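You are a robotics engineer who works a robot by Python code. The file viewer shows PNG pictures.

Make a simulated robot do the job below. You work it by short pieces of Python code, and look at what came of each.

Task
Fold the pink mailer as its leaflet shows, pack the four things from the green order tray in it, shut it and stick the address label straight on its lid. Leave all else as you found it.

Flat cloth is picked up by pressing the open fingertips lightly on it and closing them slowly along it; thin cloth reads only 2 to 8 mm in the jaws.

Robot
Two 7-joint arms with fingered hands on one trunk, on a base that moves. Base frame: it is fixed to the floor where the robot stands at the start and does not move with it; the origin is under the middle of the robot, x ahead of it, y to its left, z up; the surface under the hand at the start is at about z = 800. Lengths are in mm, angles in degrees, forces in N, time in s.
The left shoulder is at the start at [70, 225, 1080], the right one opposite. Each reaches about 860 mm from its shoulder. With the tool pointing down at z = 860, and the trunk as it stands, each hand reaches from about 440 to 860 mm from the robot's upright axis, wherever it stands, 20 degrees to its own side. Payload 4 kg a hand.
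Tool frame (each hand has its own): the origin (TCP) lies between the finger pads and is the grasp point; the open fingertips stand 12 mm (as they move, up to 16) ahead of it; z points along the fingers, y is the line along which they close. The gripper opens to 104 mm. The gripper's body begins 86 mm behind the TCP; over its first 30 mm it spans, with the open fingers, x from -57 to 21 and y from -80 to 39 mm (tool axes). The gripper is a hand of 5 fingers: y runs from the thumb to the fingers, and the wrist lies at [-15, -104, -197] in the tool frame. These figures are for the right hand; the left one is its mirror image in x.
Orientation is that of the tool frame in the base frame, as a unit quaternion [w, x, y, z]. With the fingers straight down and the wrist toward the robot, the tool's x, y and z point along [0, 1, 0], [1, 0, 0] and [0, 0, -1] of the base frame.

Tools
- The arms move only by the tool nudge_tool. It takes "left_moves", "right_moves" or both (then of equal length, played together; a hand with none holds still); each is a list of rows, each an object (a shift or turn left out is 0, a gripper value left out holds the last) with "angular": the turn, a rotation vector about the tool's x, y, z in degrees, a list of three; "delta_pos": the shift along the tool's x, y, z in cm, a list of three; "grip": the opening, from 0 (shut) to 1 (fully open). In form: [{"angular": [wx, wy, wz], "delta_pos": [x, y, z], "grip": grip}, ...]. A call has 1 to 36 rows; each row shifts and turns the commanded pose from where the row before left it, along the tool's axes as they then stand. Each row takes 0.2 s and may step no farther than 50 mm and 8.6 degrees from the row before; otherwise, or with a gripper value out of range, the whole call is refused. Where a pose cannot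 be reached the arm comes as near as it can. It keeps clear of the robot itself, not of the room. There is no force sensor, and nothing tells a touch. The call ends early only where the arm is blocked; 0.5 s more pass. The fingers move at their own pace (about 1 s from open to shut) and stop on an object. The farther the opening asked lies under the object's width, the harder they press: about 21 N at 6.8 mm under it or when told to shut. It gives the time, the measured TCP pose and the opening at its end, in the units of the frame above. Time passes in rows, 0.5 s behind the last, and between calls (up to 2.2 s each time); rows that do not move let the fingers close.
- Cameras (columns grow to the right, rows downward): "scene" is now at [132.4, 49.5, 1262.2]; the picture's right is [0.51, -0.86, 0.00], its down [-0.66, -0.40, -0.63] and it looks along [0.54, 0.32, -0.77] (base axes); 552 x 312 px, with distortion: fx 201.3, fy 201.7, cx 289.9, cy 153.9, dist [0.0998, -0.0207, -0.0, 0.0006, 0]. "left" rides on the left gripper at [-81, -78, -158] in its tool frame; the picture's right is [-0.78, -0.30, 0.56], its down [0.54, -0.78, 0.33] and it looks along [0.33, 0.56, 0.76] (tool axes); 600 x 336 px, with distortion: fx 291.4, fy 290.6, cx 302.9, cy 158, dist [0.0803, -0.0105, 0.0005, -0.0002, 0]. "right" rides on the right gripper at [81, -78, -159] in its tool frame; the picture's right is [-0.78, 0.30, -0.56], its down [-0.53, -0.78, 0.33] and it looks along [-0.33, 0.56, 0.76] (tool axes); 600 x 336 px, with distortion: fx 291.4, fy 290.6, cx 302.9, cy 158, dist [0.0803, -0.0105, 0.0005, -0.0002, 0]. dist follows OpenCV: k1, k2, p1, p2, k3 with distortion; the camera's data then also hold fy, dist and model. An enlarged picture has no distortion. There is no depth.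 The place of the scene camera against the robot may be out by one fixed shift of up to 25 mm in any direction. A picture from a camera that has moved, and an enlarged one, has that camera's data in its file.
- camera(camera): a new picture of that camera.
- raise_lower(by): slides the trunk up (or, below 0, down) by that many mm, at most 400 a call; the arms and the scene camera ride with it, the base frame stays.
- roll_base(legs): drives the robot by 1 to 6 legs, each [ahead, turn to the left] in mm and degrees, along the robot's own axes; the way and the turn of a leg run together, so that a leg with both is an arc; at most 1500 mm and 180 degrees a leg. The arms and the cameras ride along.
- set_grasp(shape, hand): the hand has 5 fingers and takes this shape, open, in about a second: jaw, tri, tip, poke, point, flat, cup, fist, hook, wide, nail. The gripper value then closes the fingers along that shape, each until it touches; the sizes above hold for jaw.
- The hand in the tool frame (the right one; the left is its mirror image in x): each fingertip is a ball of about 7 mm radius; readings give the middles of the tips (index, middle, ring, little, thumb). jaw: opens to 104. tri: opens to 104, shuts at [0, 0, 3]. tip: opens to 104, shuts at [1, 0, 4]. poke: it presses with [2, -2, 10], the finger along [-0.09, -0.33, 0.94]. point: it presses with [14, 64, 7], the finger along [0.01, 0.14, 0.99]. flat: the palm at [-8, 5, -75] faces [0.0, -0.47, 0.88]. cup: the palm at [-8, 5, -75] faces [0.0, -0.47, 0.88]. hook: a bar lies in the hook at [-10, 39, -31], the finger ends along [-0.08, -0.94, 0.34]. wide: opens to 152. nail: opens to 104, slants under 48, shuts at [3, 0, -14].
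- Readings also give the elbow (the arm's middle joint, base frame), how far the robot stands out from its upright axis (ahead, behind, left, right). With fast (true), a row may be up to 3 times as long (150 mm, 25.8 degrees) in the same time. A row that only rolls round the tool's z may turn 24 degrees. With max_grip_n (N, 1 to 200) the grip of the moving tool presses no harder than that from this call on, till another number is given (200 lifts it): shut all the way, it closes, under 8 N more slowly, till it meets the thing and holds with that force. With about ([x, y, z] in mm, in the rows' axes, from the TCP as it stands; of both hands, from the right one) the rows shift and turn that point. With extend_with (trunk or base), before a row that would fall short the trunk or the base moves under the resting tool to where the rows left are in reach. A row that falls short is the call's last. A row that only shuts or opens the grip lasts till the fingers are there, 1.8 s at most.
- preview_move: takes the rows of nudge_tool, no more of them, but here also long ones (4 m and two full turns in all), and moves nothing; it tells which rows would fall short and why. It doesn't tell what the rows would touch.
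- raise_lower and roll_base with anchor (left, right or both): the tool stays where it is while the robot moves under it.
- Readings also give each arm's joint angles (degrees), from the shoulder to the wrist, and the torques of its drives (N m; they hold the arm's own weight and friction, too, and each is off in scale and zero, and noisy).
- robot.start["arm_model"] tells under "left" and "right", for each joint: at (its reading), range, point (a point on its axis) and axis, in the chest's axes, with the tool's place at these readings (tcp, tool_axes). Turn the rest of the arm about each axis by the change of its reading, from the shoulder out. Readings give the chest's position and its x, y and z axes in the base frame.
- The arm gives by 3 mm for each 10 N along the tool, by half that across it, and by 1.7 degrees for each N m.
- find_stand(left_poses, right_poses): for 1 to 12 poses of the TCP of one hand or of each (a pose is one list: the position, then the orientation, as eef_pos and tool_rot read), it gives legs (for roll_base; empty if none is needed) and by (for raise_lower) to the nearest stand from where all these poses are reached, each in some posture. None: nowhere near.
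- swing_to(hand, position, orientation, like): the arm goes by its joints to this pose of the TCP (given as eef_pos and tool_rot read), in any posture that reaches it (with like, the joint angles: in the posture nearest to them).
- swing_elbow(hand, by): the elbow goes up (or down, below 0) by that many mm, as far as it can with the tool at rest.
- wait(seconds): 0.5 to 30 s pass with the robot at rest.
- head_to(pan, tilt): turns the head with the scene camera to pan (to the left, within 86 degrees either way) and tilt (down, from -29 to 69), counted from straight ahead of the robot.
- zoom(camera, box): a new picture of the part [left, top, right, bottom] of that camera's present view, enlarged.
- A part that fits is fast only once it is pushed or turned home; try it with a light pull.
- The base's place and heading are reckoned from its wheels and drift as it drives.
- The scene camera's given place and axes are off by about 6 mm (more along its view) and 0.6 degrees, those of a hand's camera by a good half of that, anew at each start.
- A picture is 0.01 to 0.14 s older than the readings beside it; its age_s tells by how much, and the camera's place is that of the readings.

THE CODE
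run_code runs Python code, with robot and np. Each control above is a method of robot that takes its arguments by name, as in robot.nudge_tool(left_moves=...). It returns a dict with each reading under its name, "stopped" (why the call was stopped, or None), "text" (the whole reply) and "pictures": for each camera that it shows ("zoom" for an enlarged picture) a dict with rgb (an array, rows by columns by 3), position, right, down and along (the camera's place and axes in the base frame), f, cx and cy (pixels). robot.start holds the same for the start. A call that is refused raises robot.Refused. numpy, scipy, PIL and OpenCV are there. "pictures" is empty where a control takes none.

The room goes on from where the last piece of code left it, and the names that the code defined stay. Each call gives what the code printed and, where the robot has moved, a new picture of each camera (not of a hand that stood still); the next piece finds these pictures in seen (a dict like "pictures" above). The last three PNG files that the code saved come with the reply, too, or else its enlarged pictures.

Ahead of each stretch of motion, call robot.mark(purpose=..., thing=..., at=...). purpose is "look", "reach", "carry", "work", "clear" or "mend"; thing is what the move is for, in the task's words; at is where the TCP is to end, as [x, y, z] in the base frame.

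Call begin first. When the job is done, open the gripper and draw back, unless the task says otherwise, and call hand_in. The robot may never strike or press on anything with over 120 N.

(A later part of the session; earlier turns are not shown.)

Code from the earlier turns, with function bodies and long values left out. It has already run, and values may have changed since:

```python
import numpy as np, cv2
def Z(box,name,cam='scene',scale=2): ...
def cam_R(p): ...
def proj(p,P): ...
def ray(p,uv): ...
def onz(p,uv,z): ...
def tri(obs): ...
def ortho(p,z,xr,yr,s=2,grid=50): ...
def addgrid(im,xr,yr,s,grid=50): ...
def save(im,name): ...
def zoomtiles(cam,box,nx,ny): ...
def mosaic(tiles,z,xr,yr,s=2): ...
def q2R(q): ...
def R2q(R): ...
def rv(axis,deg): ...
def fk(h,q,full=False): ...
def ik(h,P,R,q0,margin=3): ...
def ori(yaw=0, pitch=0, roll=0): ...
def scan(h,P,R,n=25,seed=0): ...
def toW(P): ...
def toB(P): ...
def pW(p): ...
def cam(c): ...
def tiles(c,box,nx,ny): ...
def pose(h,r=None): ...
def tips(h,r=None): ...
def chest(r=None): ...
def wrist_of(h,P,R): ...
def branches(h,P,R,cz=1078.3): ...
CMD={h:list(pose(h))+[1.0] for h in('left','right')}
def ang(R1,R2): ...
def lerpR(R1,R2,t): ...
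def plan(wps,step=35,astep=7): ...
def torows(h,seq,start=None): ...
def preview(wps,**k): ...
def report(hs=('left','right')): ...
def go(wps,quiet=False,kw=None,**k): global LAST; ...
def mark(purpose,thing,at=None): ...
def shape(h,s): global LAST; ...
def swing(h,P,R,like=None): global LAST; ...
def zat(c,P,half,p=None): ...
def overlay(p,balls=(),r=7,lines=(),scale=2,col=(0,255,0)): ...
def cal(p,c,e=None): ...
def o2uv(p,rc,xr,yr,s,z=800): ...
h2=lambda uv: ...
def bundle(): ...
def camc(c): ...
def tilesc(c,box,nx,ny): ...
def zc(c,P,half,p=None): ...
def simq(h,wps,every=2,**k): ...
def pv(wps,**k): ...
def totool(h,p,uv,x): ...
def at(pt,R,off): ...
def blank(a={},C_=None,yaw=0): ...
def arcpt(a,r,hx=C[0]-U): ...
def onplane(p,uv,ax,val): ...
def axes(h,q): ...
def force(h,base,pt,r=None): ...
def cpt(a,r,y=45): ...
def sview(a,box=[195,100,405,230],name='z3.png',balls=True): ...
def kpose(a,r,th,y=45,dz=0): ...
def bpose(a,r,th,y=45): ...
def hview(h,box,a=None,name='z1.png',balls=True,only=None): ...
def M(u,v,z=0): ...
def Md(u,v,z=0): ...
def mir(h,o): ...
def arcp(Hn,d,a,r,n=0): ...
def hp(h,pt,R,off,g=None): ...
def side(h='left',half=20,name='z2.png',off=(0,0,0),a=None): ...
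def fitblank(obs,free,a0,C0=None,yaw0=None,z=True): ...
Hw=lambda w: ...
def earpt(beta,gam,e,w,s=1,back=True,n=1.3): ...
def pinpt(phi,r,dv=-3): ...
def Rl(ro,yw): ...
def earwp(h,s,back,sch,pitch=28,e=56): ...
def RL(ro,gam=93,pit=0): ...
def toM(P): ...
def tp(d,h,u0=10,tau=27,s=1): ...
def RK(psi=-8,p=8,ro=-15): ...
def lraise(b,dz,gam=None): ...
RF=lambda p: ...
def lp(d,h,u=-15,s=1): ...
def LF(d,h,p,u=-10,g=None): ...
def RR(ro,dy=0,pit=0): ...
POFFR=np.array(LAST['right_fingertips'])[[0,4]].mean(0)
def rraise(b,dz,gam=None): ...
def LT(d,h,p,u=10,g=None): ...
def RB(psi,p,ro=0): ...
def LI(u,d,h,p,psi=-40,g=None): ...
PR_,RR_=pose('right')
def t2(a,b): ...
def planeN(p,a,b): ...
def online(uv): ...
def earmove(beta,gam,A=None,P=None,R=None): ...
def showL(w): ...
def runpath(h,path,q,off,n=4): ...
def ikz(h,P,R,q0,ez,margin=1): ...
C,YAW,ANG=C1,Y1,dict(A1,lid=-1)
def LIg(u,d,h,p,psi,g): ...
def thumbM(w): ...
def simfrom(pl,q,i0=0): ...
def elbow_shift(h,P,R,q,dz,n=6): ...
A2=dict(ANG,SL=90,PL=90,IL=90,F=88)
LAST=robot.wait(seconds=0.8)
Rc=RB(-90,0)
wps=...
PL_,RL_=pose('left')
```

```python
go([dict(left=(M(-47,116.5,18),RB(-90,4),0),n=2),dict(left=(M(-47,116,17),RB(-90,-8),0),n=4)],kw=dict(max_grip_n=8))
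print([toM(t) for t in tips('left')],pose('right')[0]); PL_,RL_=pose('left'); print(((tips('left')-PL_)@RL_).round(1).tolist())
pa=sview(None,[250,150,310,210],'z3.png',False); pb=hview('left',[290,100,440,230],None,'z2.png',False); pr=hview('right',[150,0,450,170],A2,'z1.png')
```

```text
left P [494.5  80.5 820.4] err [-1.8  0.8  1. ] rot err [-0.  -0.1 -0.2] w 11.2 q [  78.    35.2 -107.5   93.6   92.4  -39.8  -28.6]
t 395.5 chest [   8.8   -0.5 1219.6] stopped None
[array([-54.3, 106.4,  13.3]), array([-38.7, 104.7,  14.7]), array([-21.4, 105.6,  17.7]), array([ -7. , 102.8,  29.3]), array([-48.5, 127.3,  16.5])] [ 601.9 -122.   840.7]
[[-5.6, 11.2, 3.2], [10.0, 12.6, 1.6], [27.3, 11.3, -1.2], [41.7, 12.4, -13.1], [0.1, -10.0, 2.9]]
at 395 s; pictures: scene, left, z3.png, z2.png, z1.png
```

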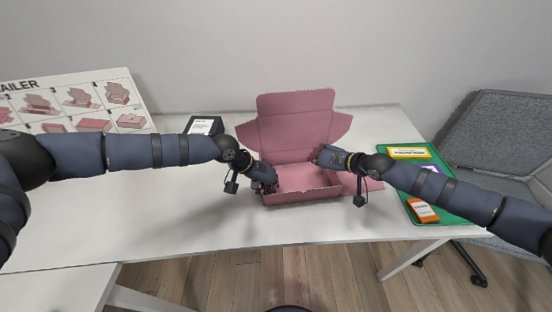

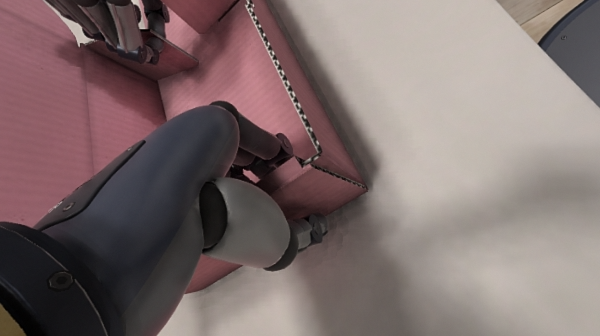

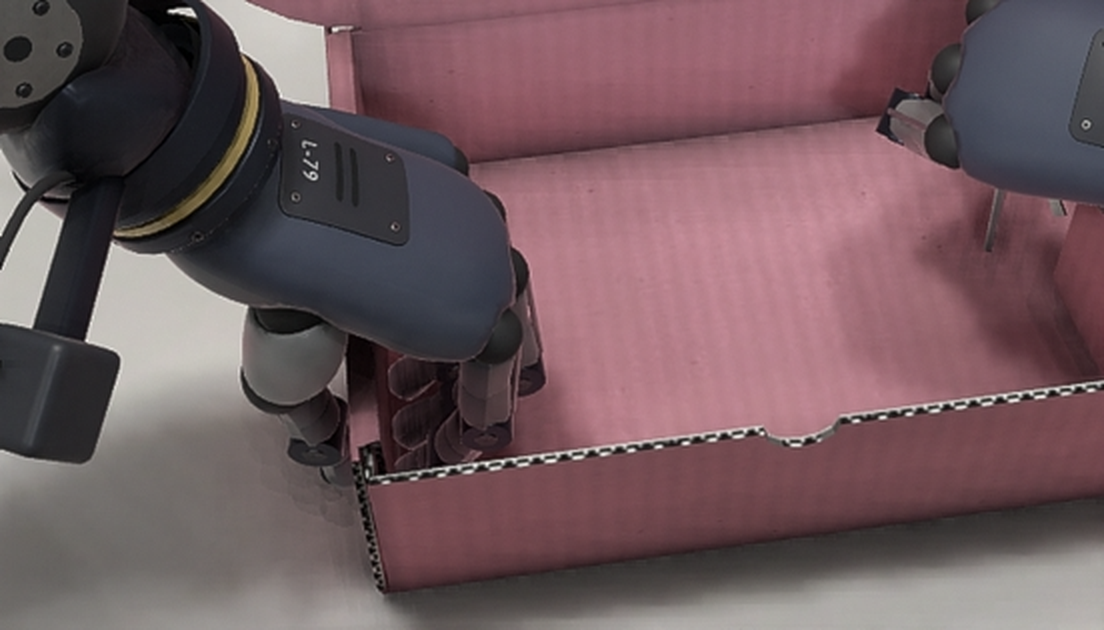

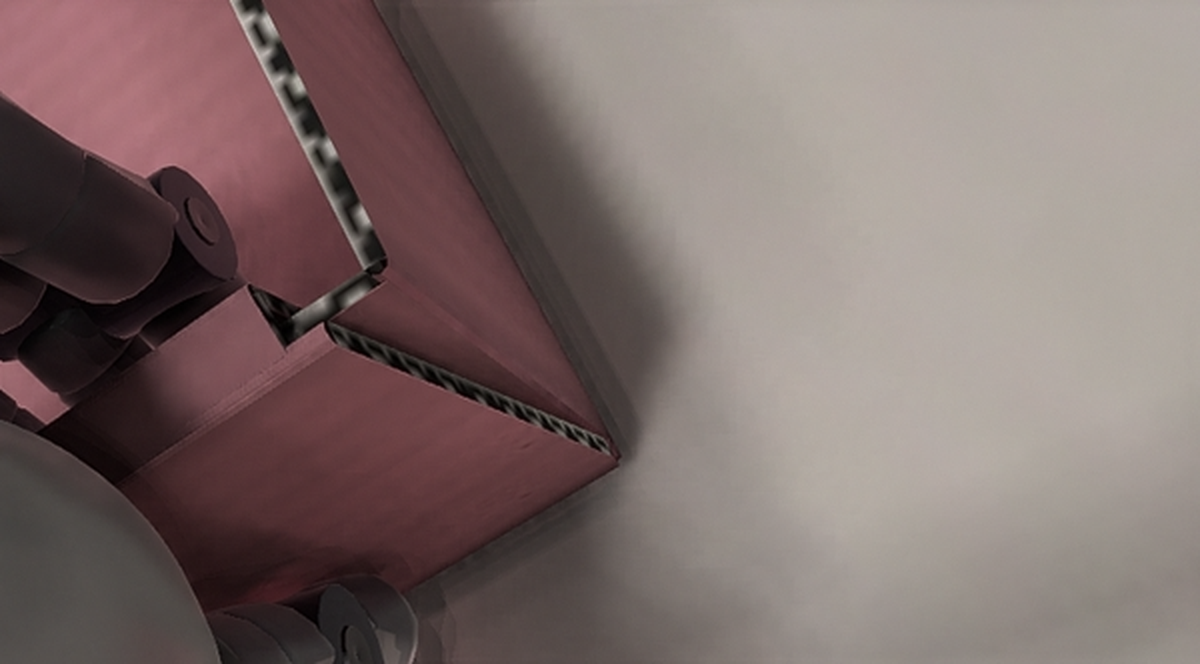

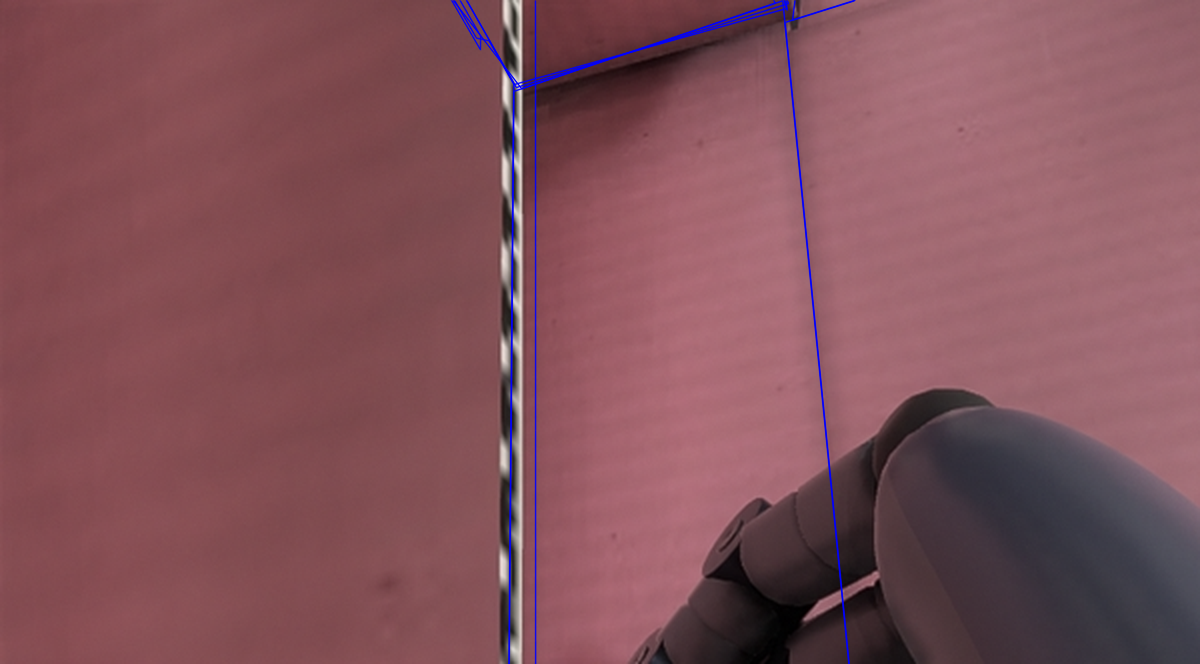

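```python
go([dict(left=(M(-47,116,15.5),RB(-90,-11),0),n=4)],kw=dict(max_grip_n=200))
print([toM(t) for t in tips('left')])
pa0=sview(None,[250,150,310,210],'z1.png',False)
Pq,Rq,_=CMD['right']; mark('clear','back ear of the mailer',Pq+np.array([0,0,50.]))
go([dict(right=(Pq+np.array([0,0,1.5]),Rq,.14),n=3)])
print([toM(t) for t in tips('right')])
pa=sview(None,[250,150,310,210],'z3.png',False); pb=hview('left',[290,100,440,230],None,'z2.png',False)
```

```text
left P [494.4  80.3 820. ] err [-2.   0.6  2.1] rot err [-0.4 -0.  -0.2] w 8.7 q [  79.    33.5 -108.4   93.    91.1  -42.   -26.2]
t 396.6 chest [   8.4   -0.3 1219.7] stopped None
[array([-54.2, 107.5,  12.2]), array([-37.8, 105.8,  13.5]), array([-21. , 106.6,  16.4]), array([ -7.2, 102.1,  28.2]), array([-48.2, 125.2,  17.3])]
right P [ 601.  -119.6  839.2] err [ 0.3 -0.4 -0.7] rot err [-0.2 -0.1 -0.3] w 18.1 q [ 46.1  45.6 -71.6  94.6  59.2 -18.9 -39.5]
t 398.5 chest [   8.7   -0.5 1219.6] stopped None
[array([ 23.1, -81. ,  50.7]), array([   6.2, -103.1,   79.4]), array([  11.1, -110.6,   94.2]), array([  16.5, -117.6,  106.6]), array([  11.9, -112.6,   43.5])]
at 398 s; pictures: scene, right, z1.png, z3.png, z2.png
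```

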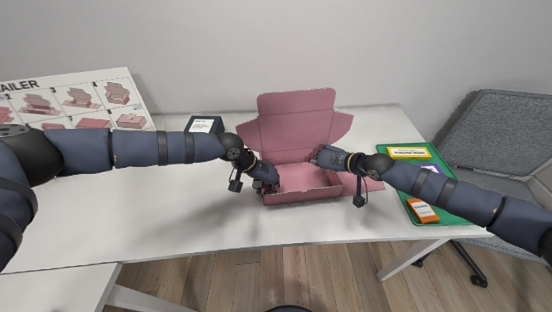

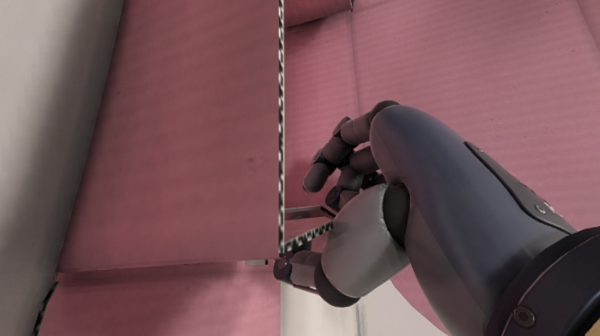

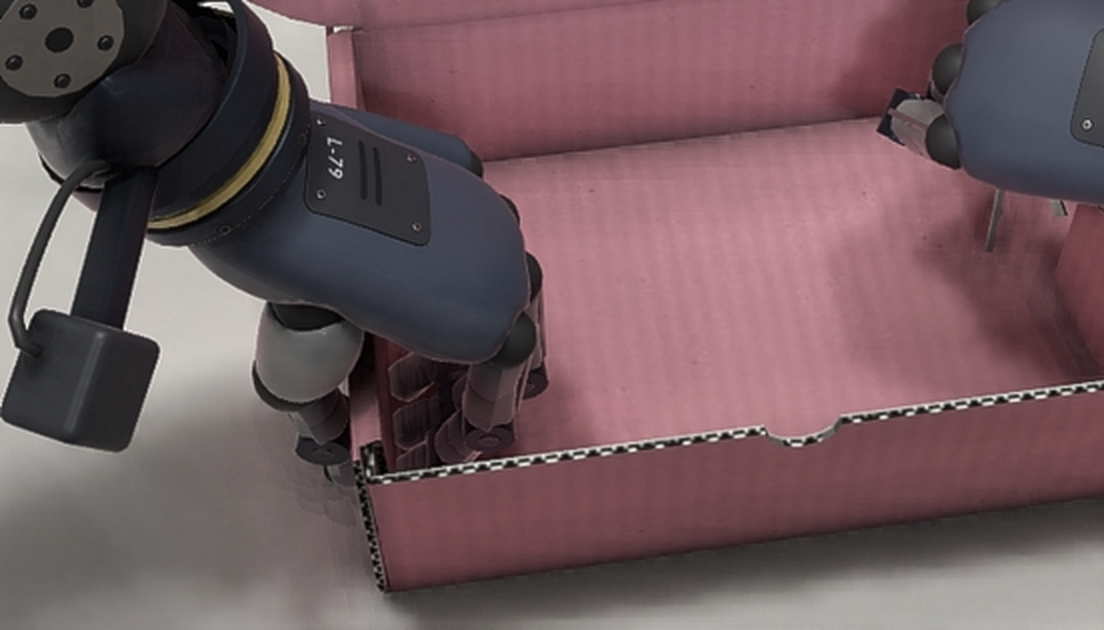

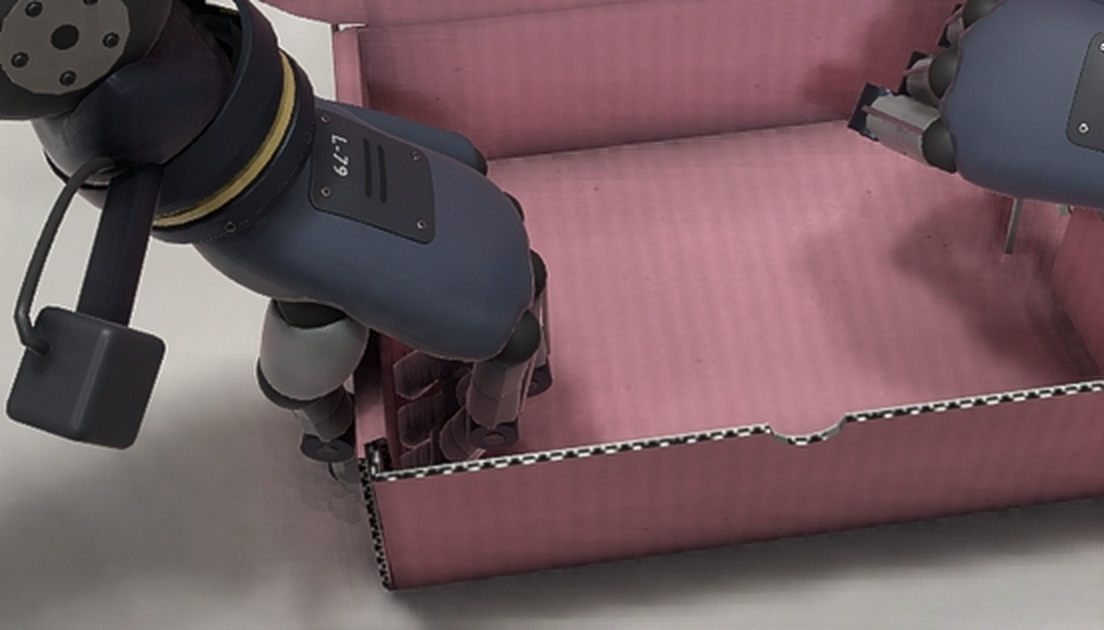

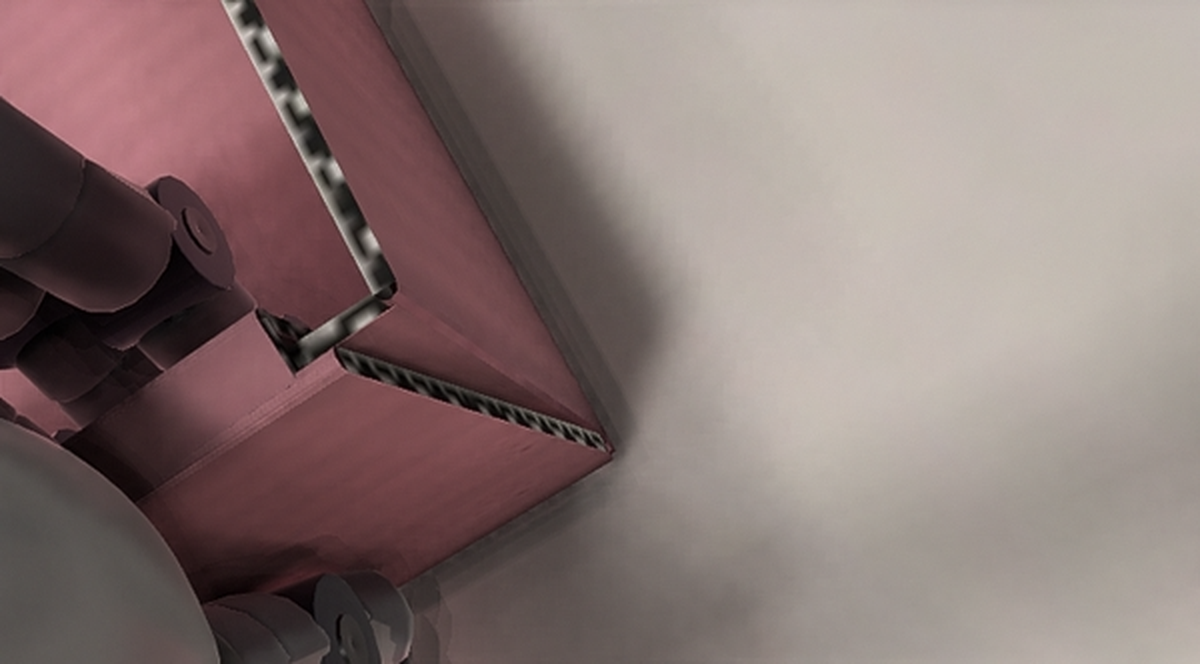

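```python
ps=sview(None,[225,135,385,215],'z3.png',False); pr=hview('right',[0,0,600,336],None,'z1.png',False); pl_=hview('left',[150,0,450,260],None,'z2.png',False)
```

```text
at 398 s; pictures: z3.png, z1.png, z2.png
```

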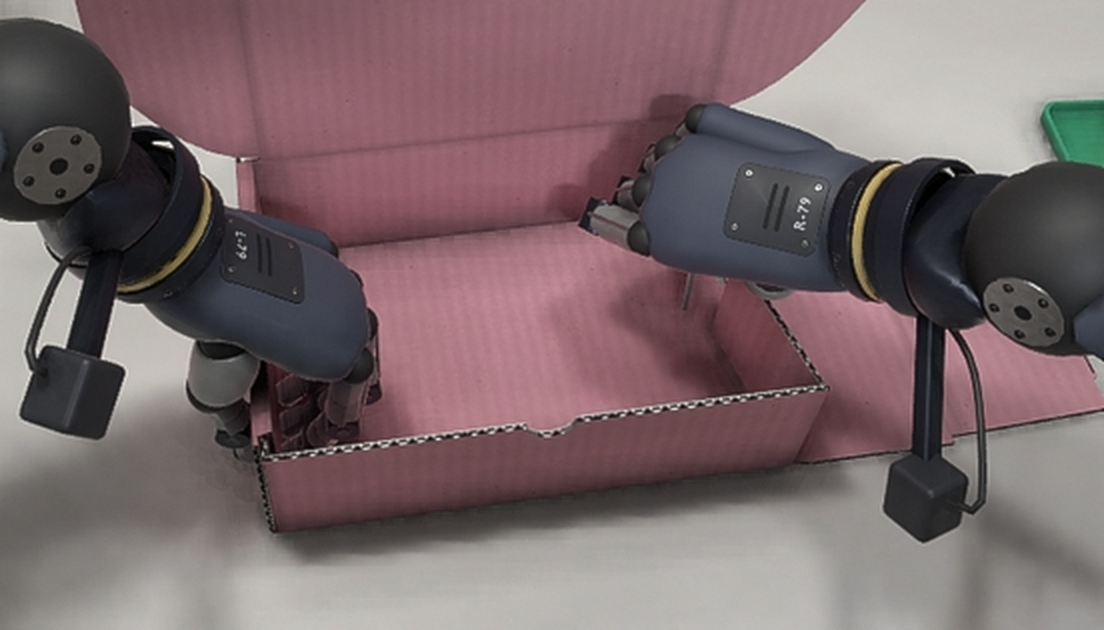

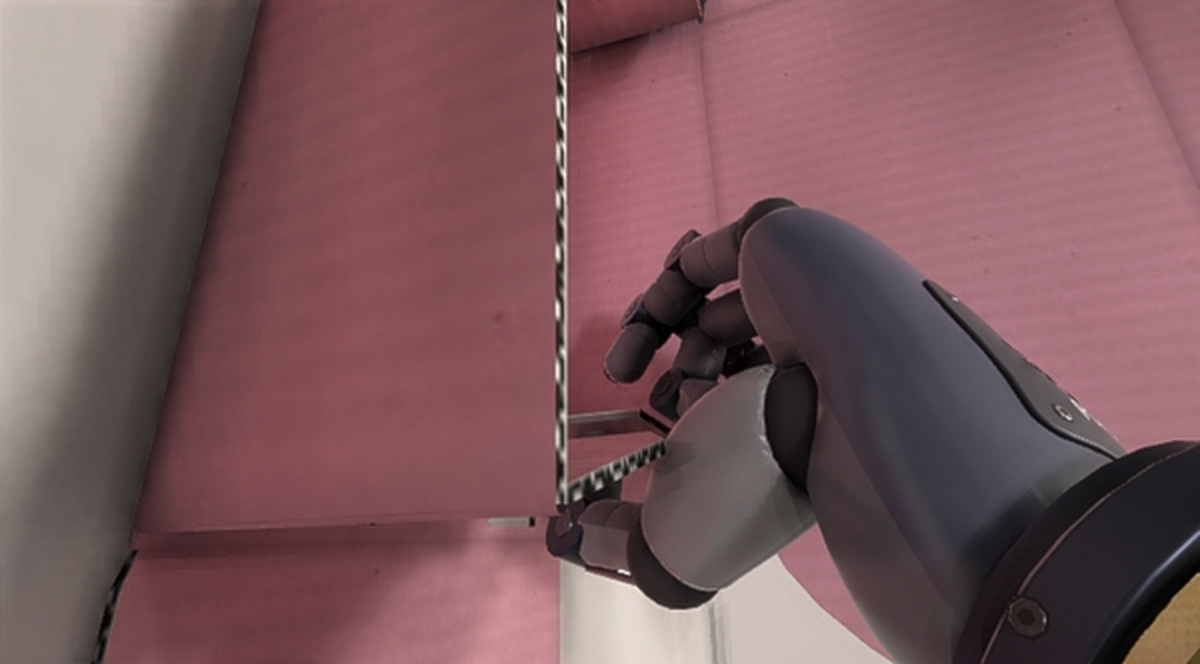

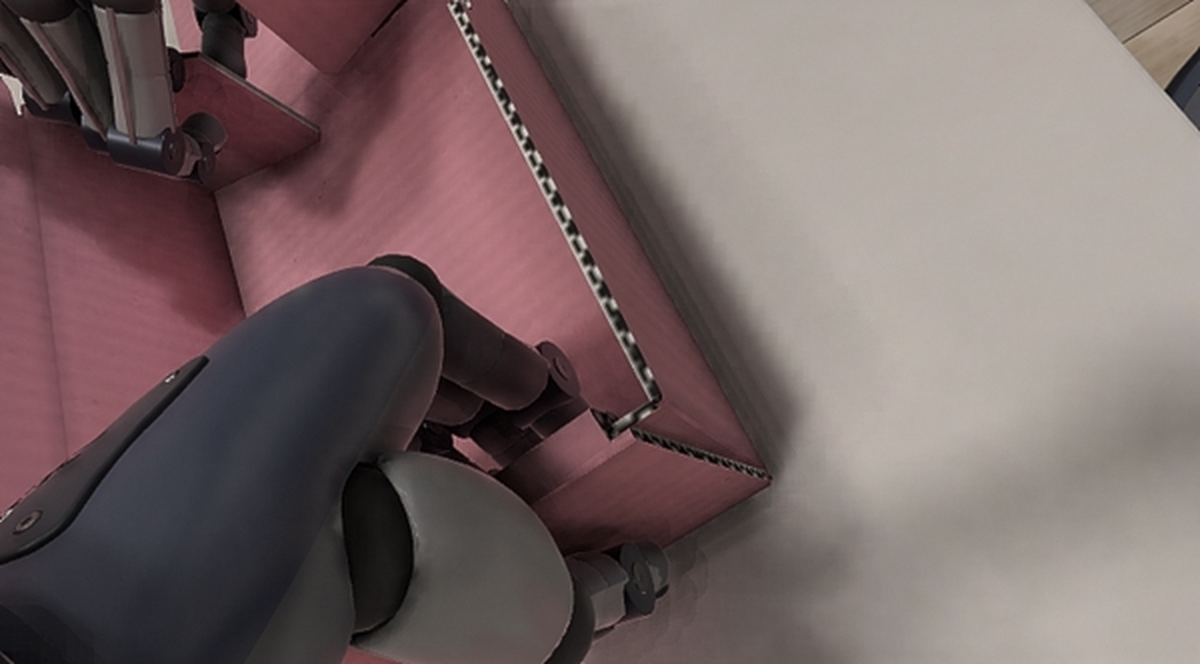

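```python
obs=[(ps,(264,456),'F',(-159.6,123,-1.3)),(ps,(826,386),'F',(-159.6,-123,-1.3)),(ps,(275,531),'SL',(-83,125.5,-1.3)),(ps,(801,462),'SR',(-83,-125.5,0)),(ps,(1100,408),'IR',(-76,-287,0)),
(ps,(687,308),'eBR',(87.3,-200,-1.3)),(ps,(258,158),'B',(159.3,115,0)),(ps,(238,157),'SL',(83,204.3,-1.3)),
(pl_,(768,478),'SL',(-83,125.5,-1.3)),(pl_,(634,431),'SL',(-83,204.3,-1.3)),(pl_,(659,402),'F',(-159.6,123,-1.3)),(pl_,(214,192),'base',(80,-121.2,0)),(pl_,(319,130),'eBR',(87.3,-200,-1.3)),
(pr,(563,510),'F',(-159.6,-123,-1.3)),(pr,(134,549),'SR',(-83,-125.5,0)),(pr,(560,535),'SR',(83,-125.5,0))]
C1,Y1,A1=fitblank(obs,['F','B','eBR','SL','SR','upR','tip'],dict(ANG,F=84,B=90,SL=90,PL=90,IL=90,eBR=108,upR=0,tip=0))
blank(A1,C1,Y1)
print([np.round(((proj(p,X)*2+.5)-np.array(uv))/2/p['f']*((X-p['position'])@p['along']),1).tolist() for p,uv,n,q in obs for X in [(blank.T[n]@np.array([*q,1.]))[:3]]])
```

```text
C [558.7 -35.9] yaw 8.43 {'F': 84.7, 'B': 91.2, 'eBR': 111.9, 'SL': 91.2, 'SR': -1.7, 'upR': 0.3, 'tip': 0.2} res 2.659229746556847
[[-0.9, 1.5], [0.6, -0.8], [-2.2, 1.5], [-2.2, -0.4], [2.0, 1.2], [-0.6, 1.1], [-0.3, 1.4], [-0.8, 0.0], [0.7, 1.2], [-2.2, 0.1], [-1.4, -0.3], [-2.4, 2.6], [-2.1, -0.3], [0.1, 1.5], [-1.4, 1.5], [-0.6, 1.8]]
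at 398 s; pictures: none, as the robot has not moved
```

```python
C,YAW,ANG=C1,Y1,dict(A1,upR=0,tip=0,SR=0,lid=-1)
Pq,Rq,_=CMD['right']; RPUSH=Rq.copy()
def RPN(u,v,z,R=None,g=None): R=RPUSH if R is None else R; return (M(u,v,z)-R@POFFR,R,g)
print(toM(Pq+Rq@POFFR))
wps=[dict(right=RPN(19,-90,82,g=.14),step=20),dict(right=RPN(0,-80,99,g=.1),step=25),dict(right=RPN(-85,-25,99,g=0),step=35),dict(right=RPN(-110,8,84),step=25),dict(right=RPN(-106,20,62),step=20),dict(right=RPN(-97,20,62),n=2),dict(right=RPN(-87,20,62),n=4)]
simq('right',wps,3); pv(wps)
TRa=np.array(LAST['right_joint torques'])
mark('mend','front wall of the mailer',wps[-1]['right'][0]); go(wps)
print([toM(t) for t in tips('right')],[toM(t) for t in tips('left')]); report(('left',))
pa=sview(None,[250,150,310,210],'z3.png',False); pb=hview('left',[290,100,440,230],None,'z2.png',False)
```

```text
[ 16.9 -90.8  46.6]
0 [ 601.6 -118.6  857.6] [ 47.7  46.4 -71.   96.6  60.1 -21.1 -38.7] e0 elb [ 261.6 -451.5 1062. ]
3 [ 582.3 -110.9  892.3] [ 46.7  48.5 -66.9 104.7  53.6 -27.1 -30.9] e0 elb [ 253.3 -460.6 1065.9]
6 [490.2 -69.  892.3] [ 31.6  47.3 -59.2 122.3  29.4 -38.1 -14.4] e0 elb [ 211.3 -456.5 1023.4]
9 [461.7 -33.8 866.3] [ 25.2  41.  -59.8 122.8  18.4 -41.1 -11.5] e0 elb [ 198.4 -429.2  988.1]
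12 [471.7 -26.2 855.3] [ 25.8  39.  -60.6 119.4  18.3 -39.8 -12.3] e0 elb [ 203.8 -419.6  982.8]
15 [479.1 -25.1 855.3] [ 26.9  38.5 -60.8 118.1  19.3 -39.4 -12.8] e0 elb [ 209.  -417.4  983.9]
16 [481.6 -24.8 855.3] [ 27.3  38.3 -60.8 117.7  19.7 -39.3 -12.9] e0 elb [ 210.8 -416.7  984.2]
17 rows; every row is in reach
right P [480.7 -25.2 855.5] err [-0.9 -0.4  0.2] rot err [-0.1 -0.2 -0.3] w 0.1 q [ 26.9  38.4 -60.9 117.8  18.8 -39.2 -12.4]
t 402.4 chest [   9.    -0.7 1219.6] stopped None
[array([-87.3,  27.1,  62.8]), array([-105.2,   17.1,  105. ]), array([-97.2,   9.5, 118.3]), array([-92.2,   3.4, 129.4]), array([-87.9,  17.2,  62.2])] [array([-50.3, 110.6,  12.8]), array([-33. , 110.9,  13.5]), array([-16.9, 113.1,  17.4]), array([ -2.4, 107.1,  28.2]), array([-43.1, 129.7,  17.3])]
left P [497.3  78.3 820. ] err [ 1.  -1.5  2.1] rot err [-0.3 -0.1 -0. ] w 9.6 q [  79.    33.3 -108.3   92.7   91.   -41.9  -26.1]
t 402.4 chest [   9.    -0.7 1219.6] stopped None
at 404 s; pictures: scene, right, z3.png, z2.png
```

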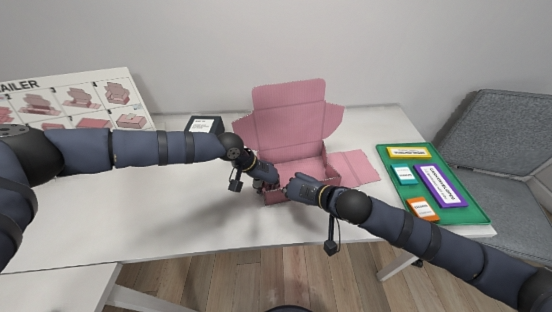

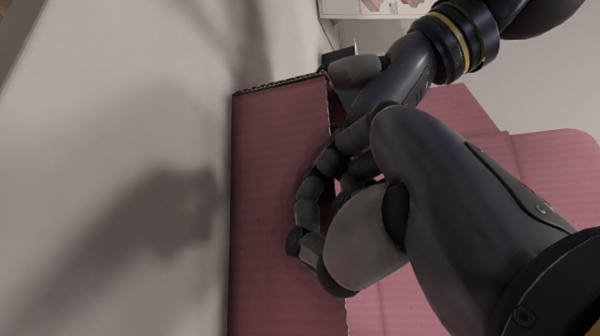

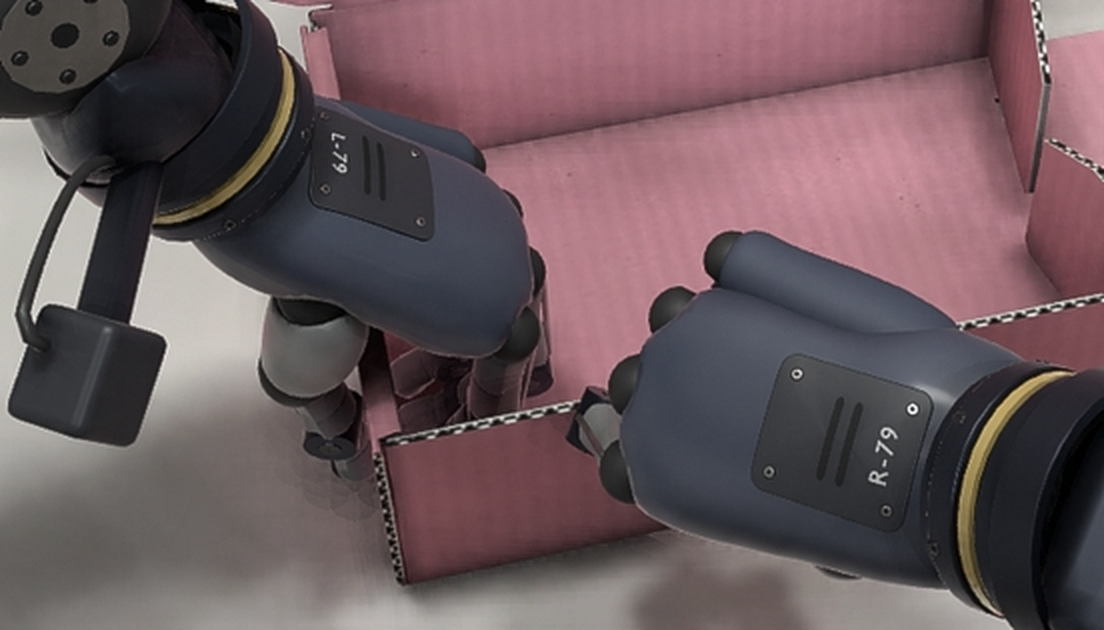

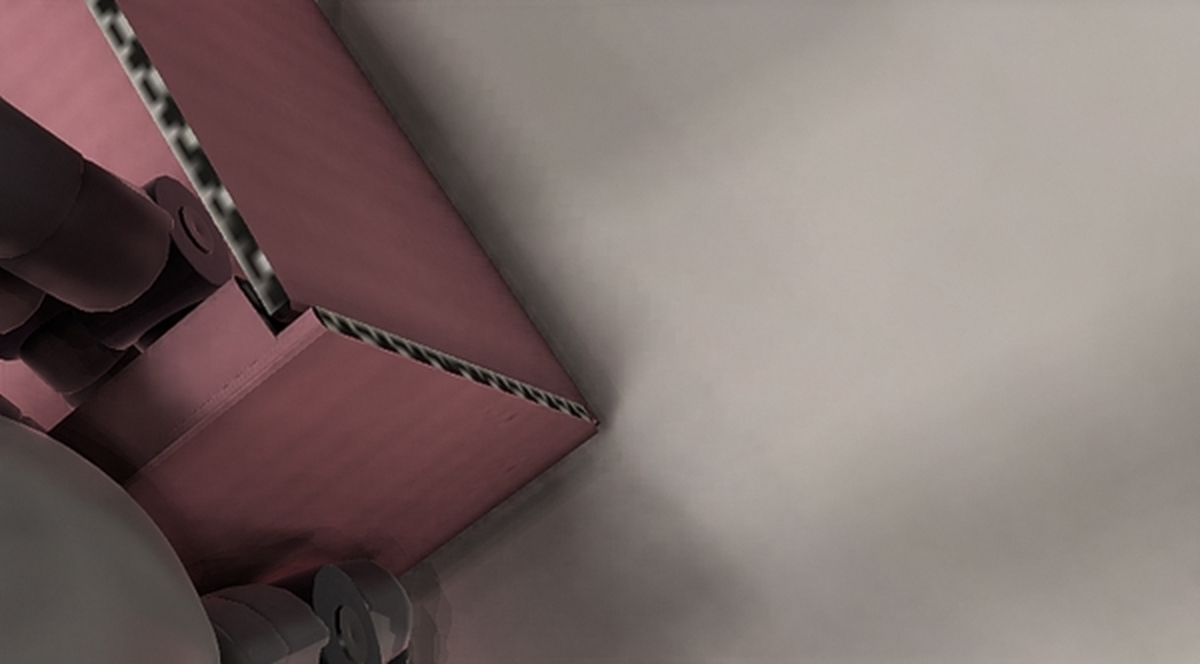

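```python
ps=sview(None,[225,125,395,215],'z3.png',False); pr=hview('right',[210,40,400,150],None,'z1.png',False); pa=sview(None,[240,150,280,180],'z2.png',False)
```

```text
at 407 s; pictures: z3.png, z1.png, z2.png
```

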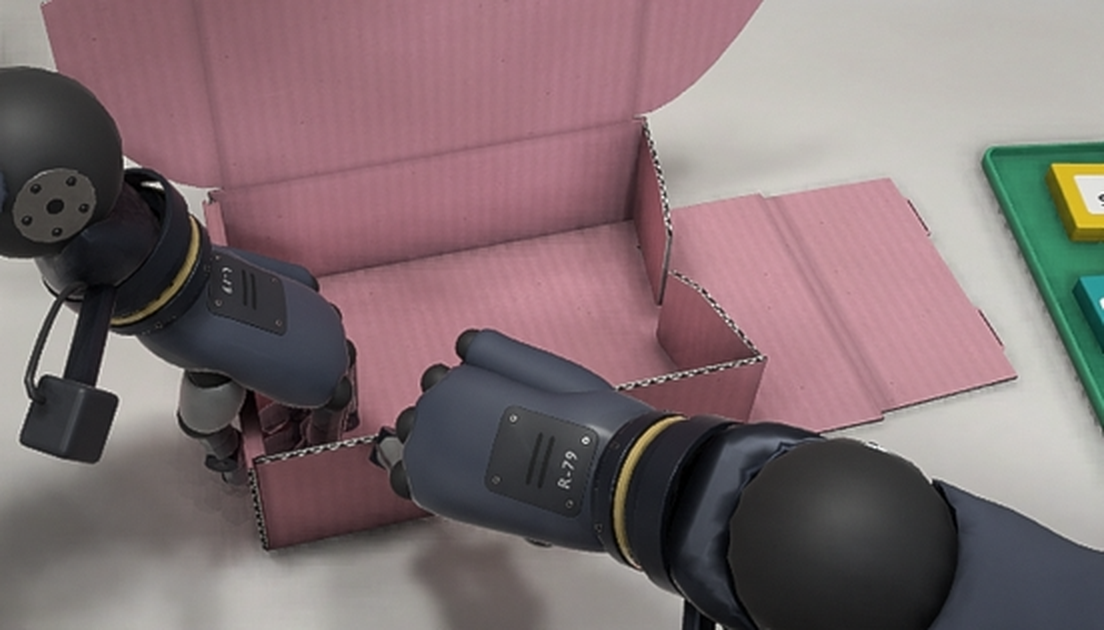

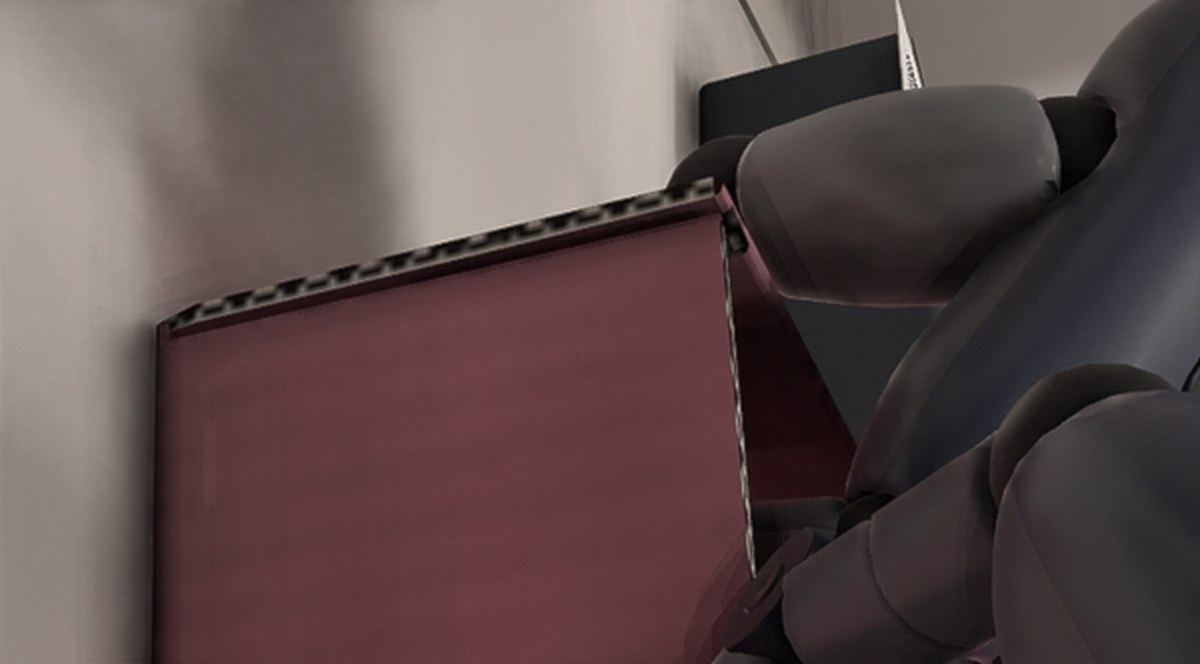

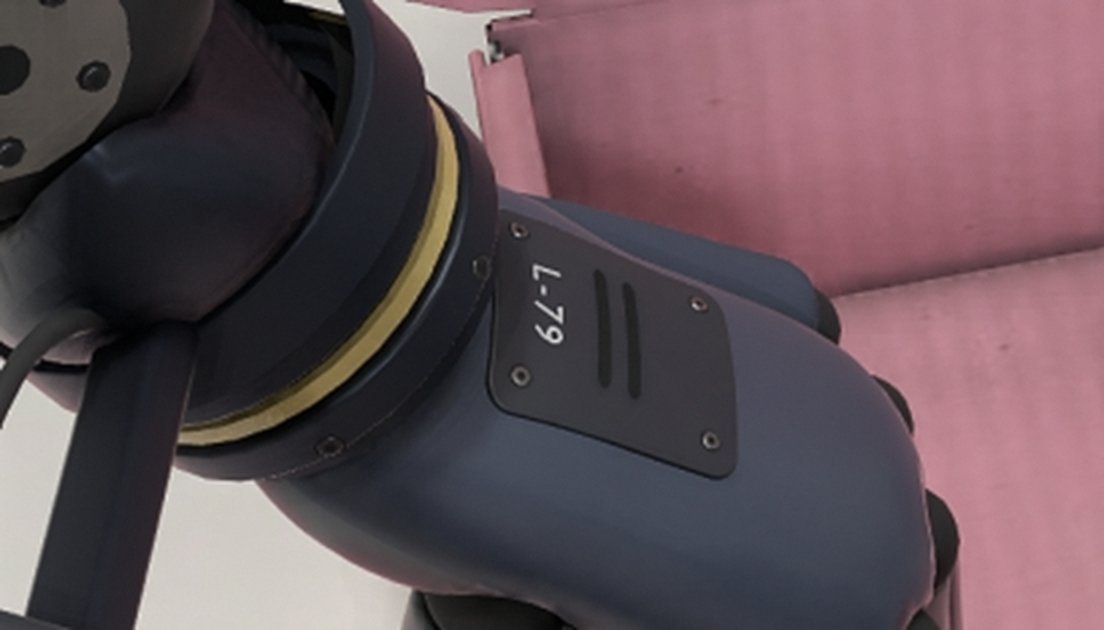

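```python
pz=hview('right',[305,62,355,90],None,'z1.png',False); pz2=hview('left',[305,140,365,174],None,'z2.png',False); print(LAST['time'])
```

```text
402.4
at 410 s; pictures: z1.png, z2.png
```

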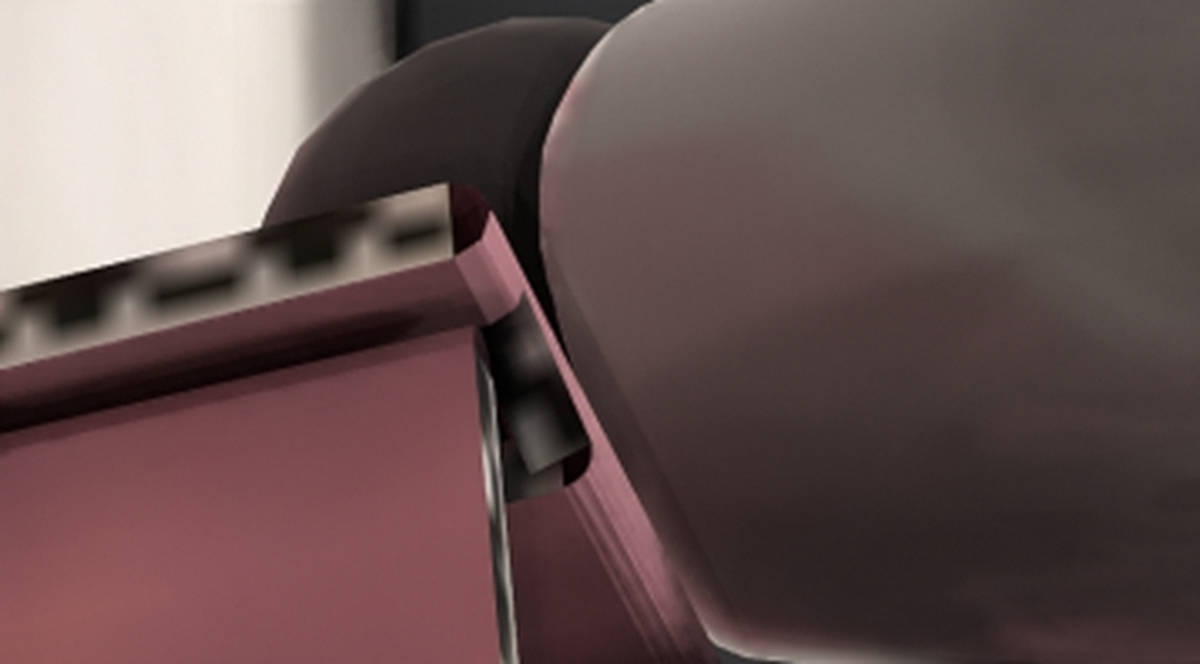

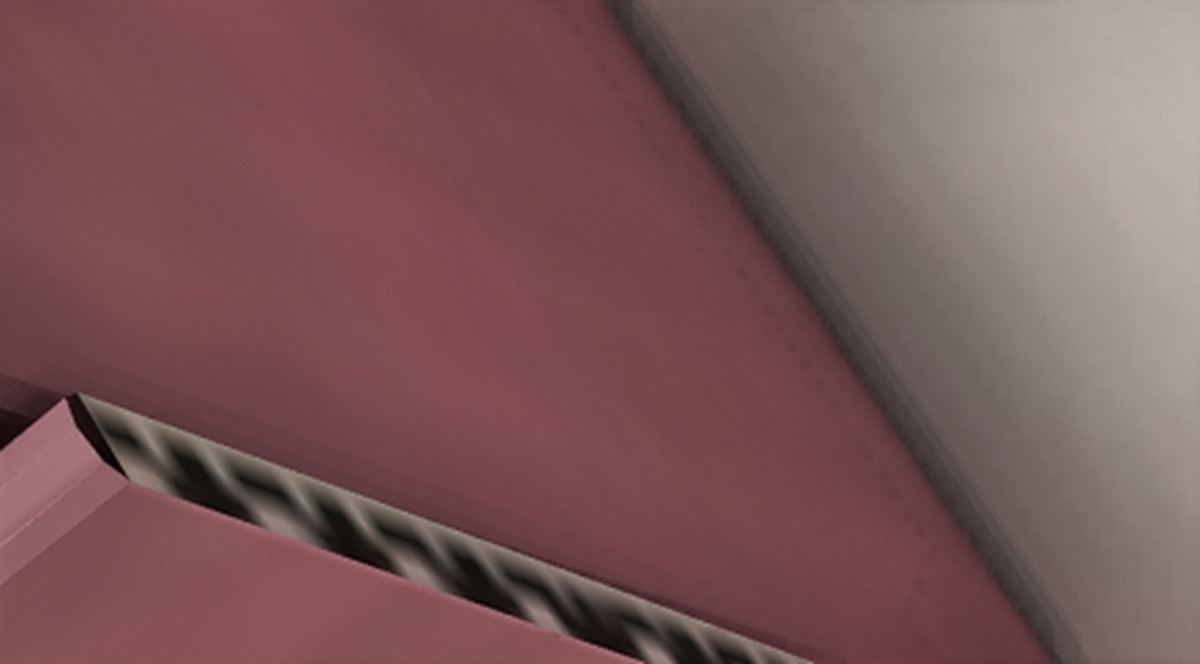

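```python
ps=sview(None,[225,125,395,215],'z3.png',False); pl_=hview('left',[150,0,450,260],None,'z2.png',False)
obs=[(ps,(255,461),'F',(-159.6,123,-1.3)),(ps,(764,357),'F',(-159.6,-123,-1.3)),(ps,(268,548),'SL',(-83,125.5,-1.3)),(ps,(1016,377),'IR',(-76,-287,0)),(ps,(890,179),'IR',(76,-287,0)),
(ps,(661,303),'eBR',(87.3,-200,-1.3)),(ps,(670,235),'eBR',(141.3,-200,-1.3)),(ps,(643,118),'B',(159.3,-122.5,-1.3)),(ps,(205,201),'SL',(83,204.3,-1.3)),(ps,(209,191),'B',(159.3,122.5,-1.3)),(ps,(669,271),'eFR',(-141.3,-200,-1.3)),(ps,(633,219),'base',(80,-121.2,0)),
(pb,(598,425),'SL',(-83,125.5,-1.3)),(pb,(318,315),'SL',(-83,204.3,-1.3)),(pz,(451,220),'SL',(-83,204.3,-1.3))]
C1,Y1,A1=fitblank(obs,['F','B','eBR','eFR','SL','SR'],dict(ANG,F=91,B=86,eBR=103),yaw0=14)
blank(A1,C1,Y1)
print([np.round(((proj(p,X)*2+.5)-np.array(uv))/2/p['f']*((X-p['position'])@p['along']),1).tolist() for p,uv,n,q in obs for X in [(blank.T[n]@np.array([*q,1.]))[:3]]])
save(overlay(ps,lines=blank(A1,C1,Y1).values()),'z3.png')
```

```text
C [570.3 -31.8] yaw 13.39 {'F': 92.1, 'B': 84.1, 'eBR': 100.3, 'eFR': 104.1, 'SL': 90.5, 'SR': -0.2} res 1.5330781323398786
[[0.8, -0.3], [1.1, -0.5], [-1.4, 1.5], [0.5, 0.1], [-0.7, -0.3], [-0.2, 1.2], [0.2, -0.1], [0.7, -1.5], [-0.5, -0.5], [0.2, -0.4], [-0.1, -0.3], [-0.4, 0.8], [0.7, 0.3], [-0.4, 0.4], [0.6, 0.6]]
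at 413 s; pictures: z2.png, z3.png
```

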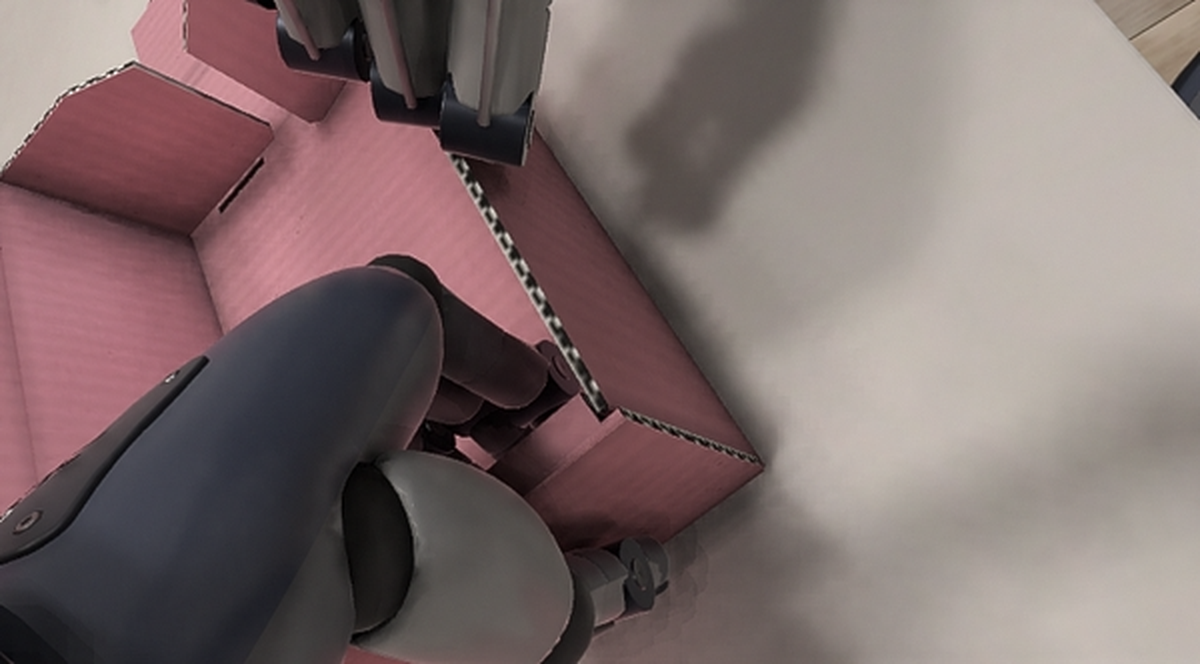

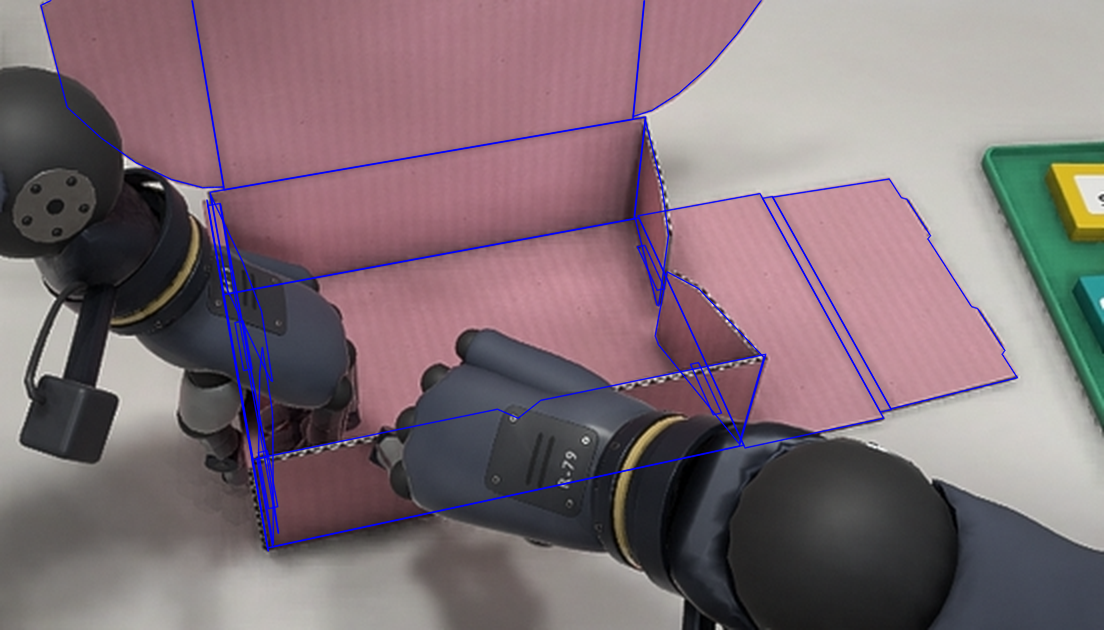

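```python
blank(dict(F=76.8,eFR=103.5,eFL=99.2,B=83.4,eBL=100.6,eBR=127.0,tip=-0.3,upL=0.2),np.array([560.9,-30.3,802.4]),8.02)
TH_=np.eye(4);TH_[:3,:3]=RR_;TH_[:3,3]=PR_; TREL=np.linalg.inv(blank.T['eBR'])@TH_
def earhand(beta,gam,d=(0,0,0),g=None):
    blank(dict(B=beta,eBR=gam),C,YAW); T=blank.T['eBR']@TREL; return (T[:3,3]+rv([0,0,1],YAW)@np.array(d,float),T[:3,:3],g)
w0=RPN(-104,18,70)
C,YAW,ANG=C1,Y1,dict(A1,SR=0)
Pg,Rg,_=earhand(84.1,112)
print(toM(Pg+Rg@POFFR))
wps=[dict(right=w0,step=15),dict(right=RPN(-108,0,105,Rg),step=25),dict(right=RPN(-25,-50,122,Rg,.2),step=35)]
simq('right',wps+[dict(right=earhand(84.1,112,(0,-9,0)))],2); pv(wps)
mark('mend','back ear of the mailer',Pg); go(wps)
pr=hview('right',[0,0,600,336],None,'z2.png',False)
uv=proj(camc('right'),M(43,117,0)); print(uv)
pz=hview('right',[int(uv[0])-45,max(0,int(uv[1])-30),int(uv[0])+45,max(0,int(uv[1])-30)+52],None,'z1.png',False)
ps=sview(ANG,[225,125,395,215],'z3.png')
```

```text
[ 22.1 -96.9  56.5]
0 [473.3 -27.  859.3] [ 26.5  39.2 -60.7 119.7  18.8 -40.2 -12. ] e0 elb [ 206.7 -421.   985.2]
2 [470.1 -40.5 879.9] [ 33.3  43.5 -62.1 121.8  32.7 -42.  -16. ] e0 elb [ 224.7 -440.1 1014.2]
4 [505.9 -61.6 902.2] [ 43.6  45.7 -62.9 115.4  55.1 -42.1 -28.1] e0 elb [ 253.3 -449.5 1049.5]
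6 [567.5 -81.2 913.5] [ 49.5  43.5 -62.1 103.6  69.2 -41.7 -41.2] e0 elb [ 276.2 -440.3 1063.3]
8 [ 606.6 -110.2  869.9] [ 47.8  41.1 -61.4  90.5  80.3 -38.5 -58.7] e0 elb [ 278.  -429.8 1052. ]
9 [ 626.2 -124.7  848. ] [ 46.9  38.9 -59.9  82.8  86.2 -38.5 -68.4] e0 elb [ 281.1 -419.6 1043.9]
7 rows; every row is in reach
right P [567.  -80.1 913.7] err [-0.5  1.1  0.2] rot err [ 0.1 -0.5  0. ] w 20.0 q [ 51.7  44.7 -65.7 103.9  69.4 -39.  -40. ]
t 417.2 chest [   9.1   -0.5 1219.6] stopped None
[238.2  94.2]
at 417 s; pictures: scene, right, z2.png, z1.png, z3.png
```

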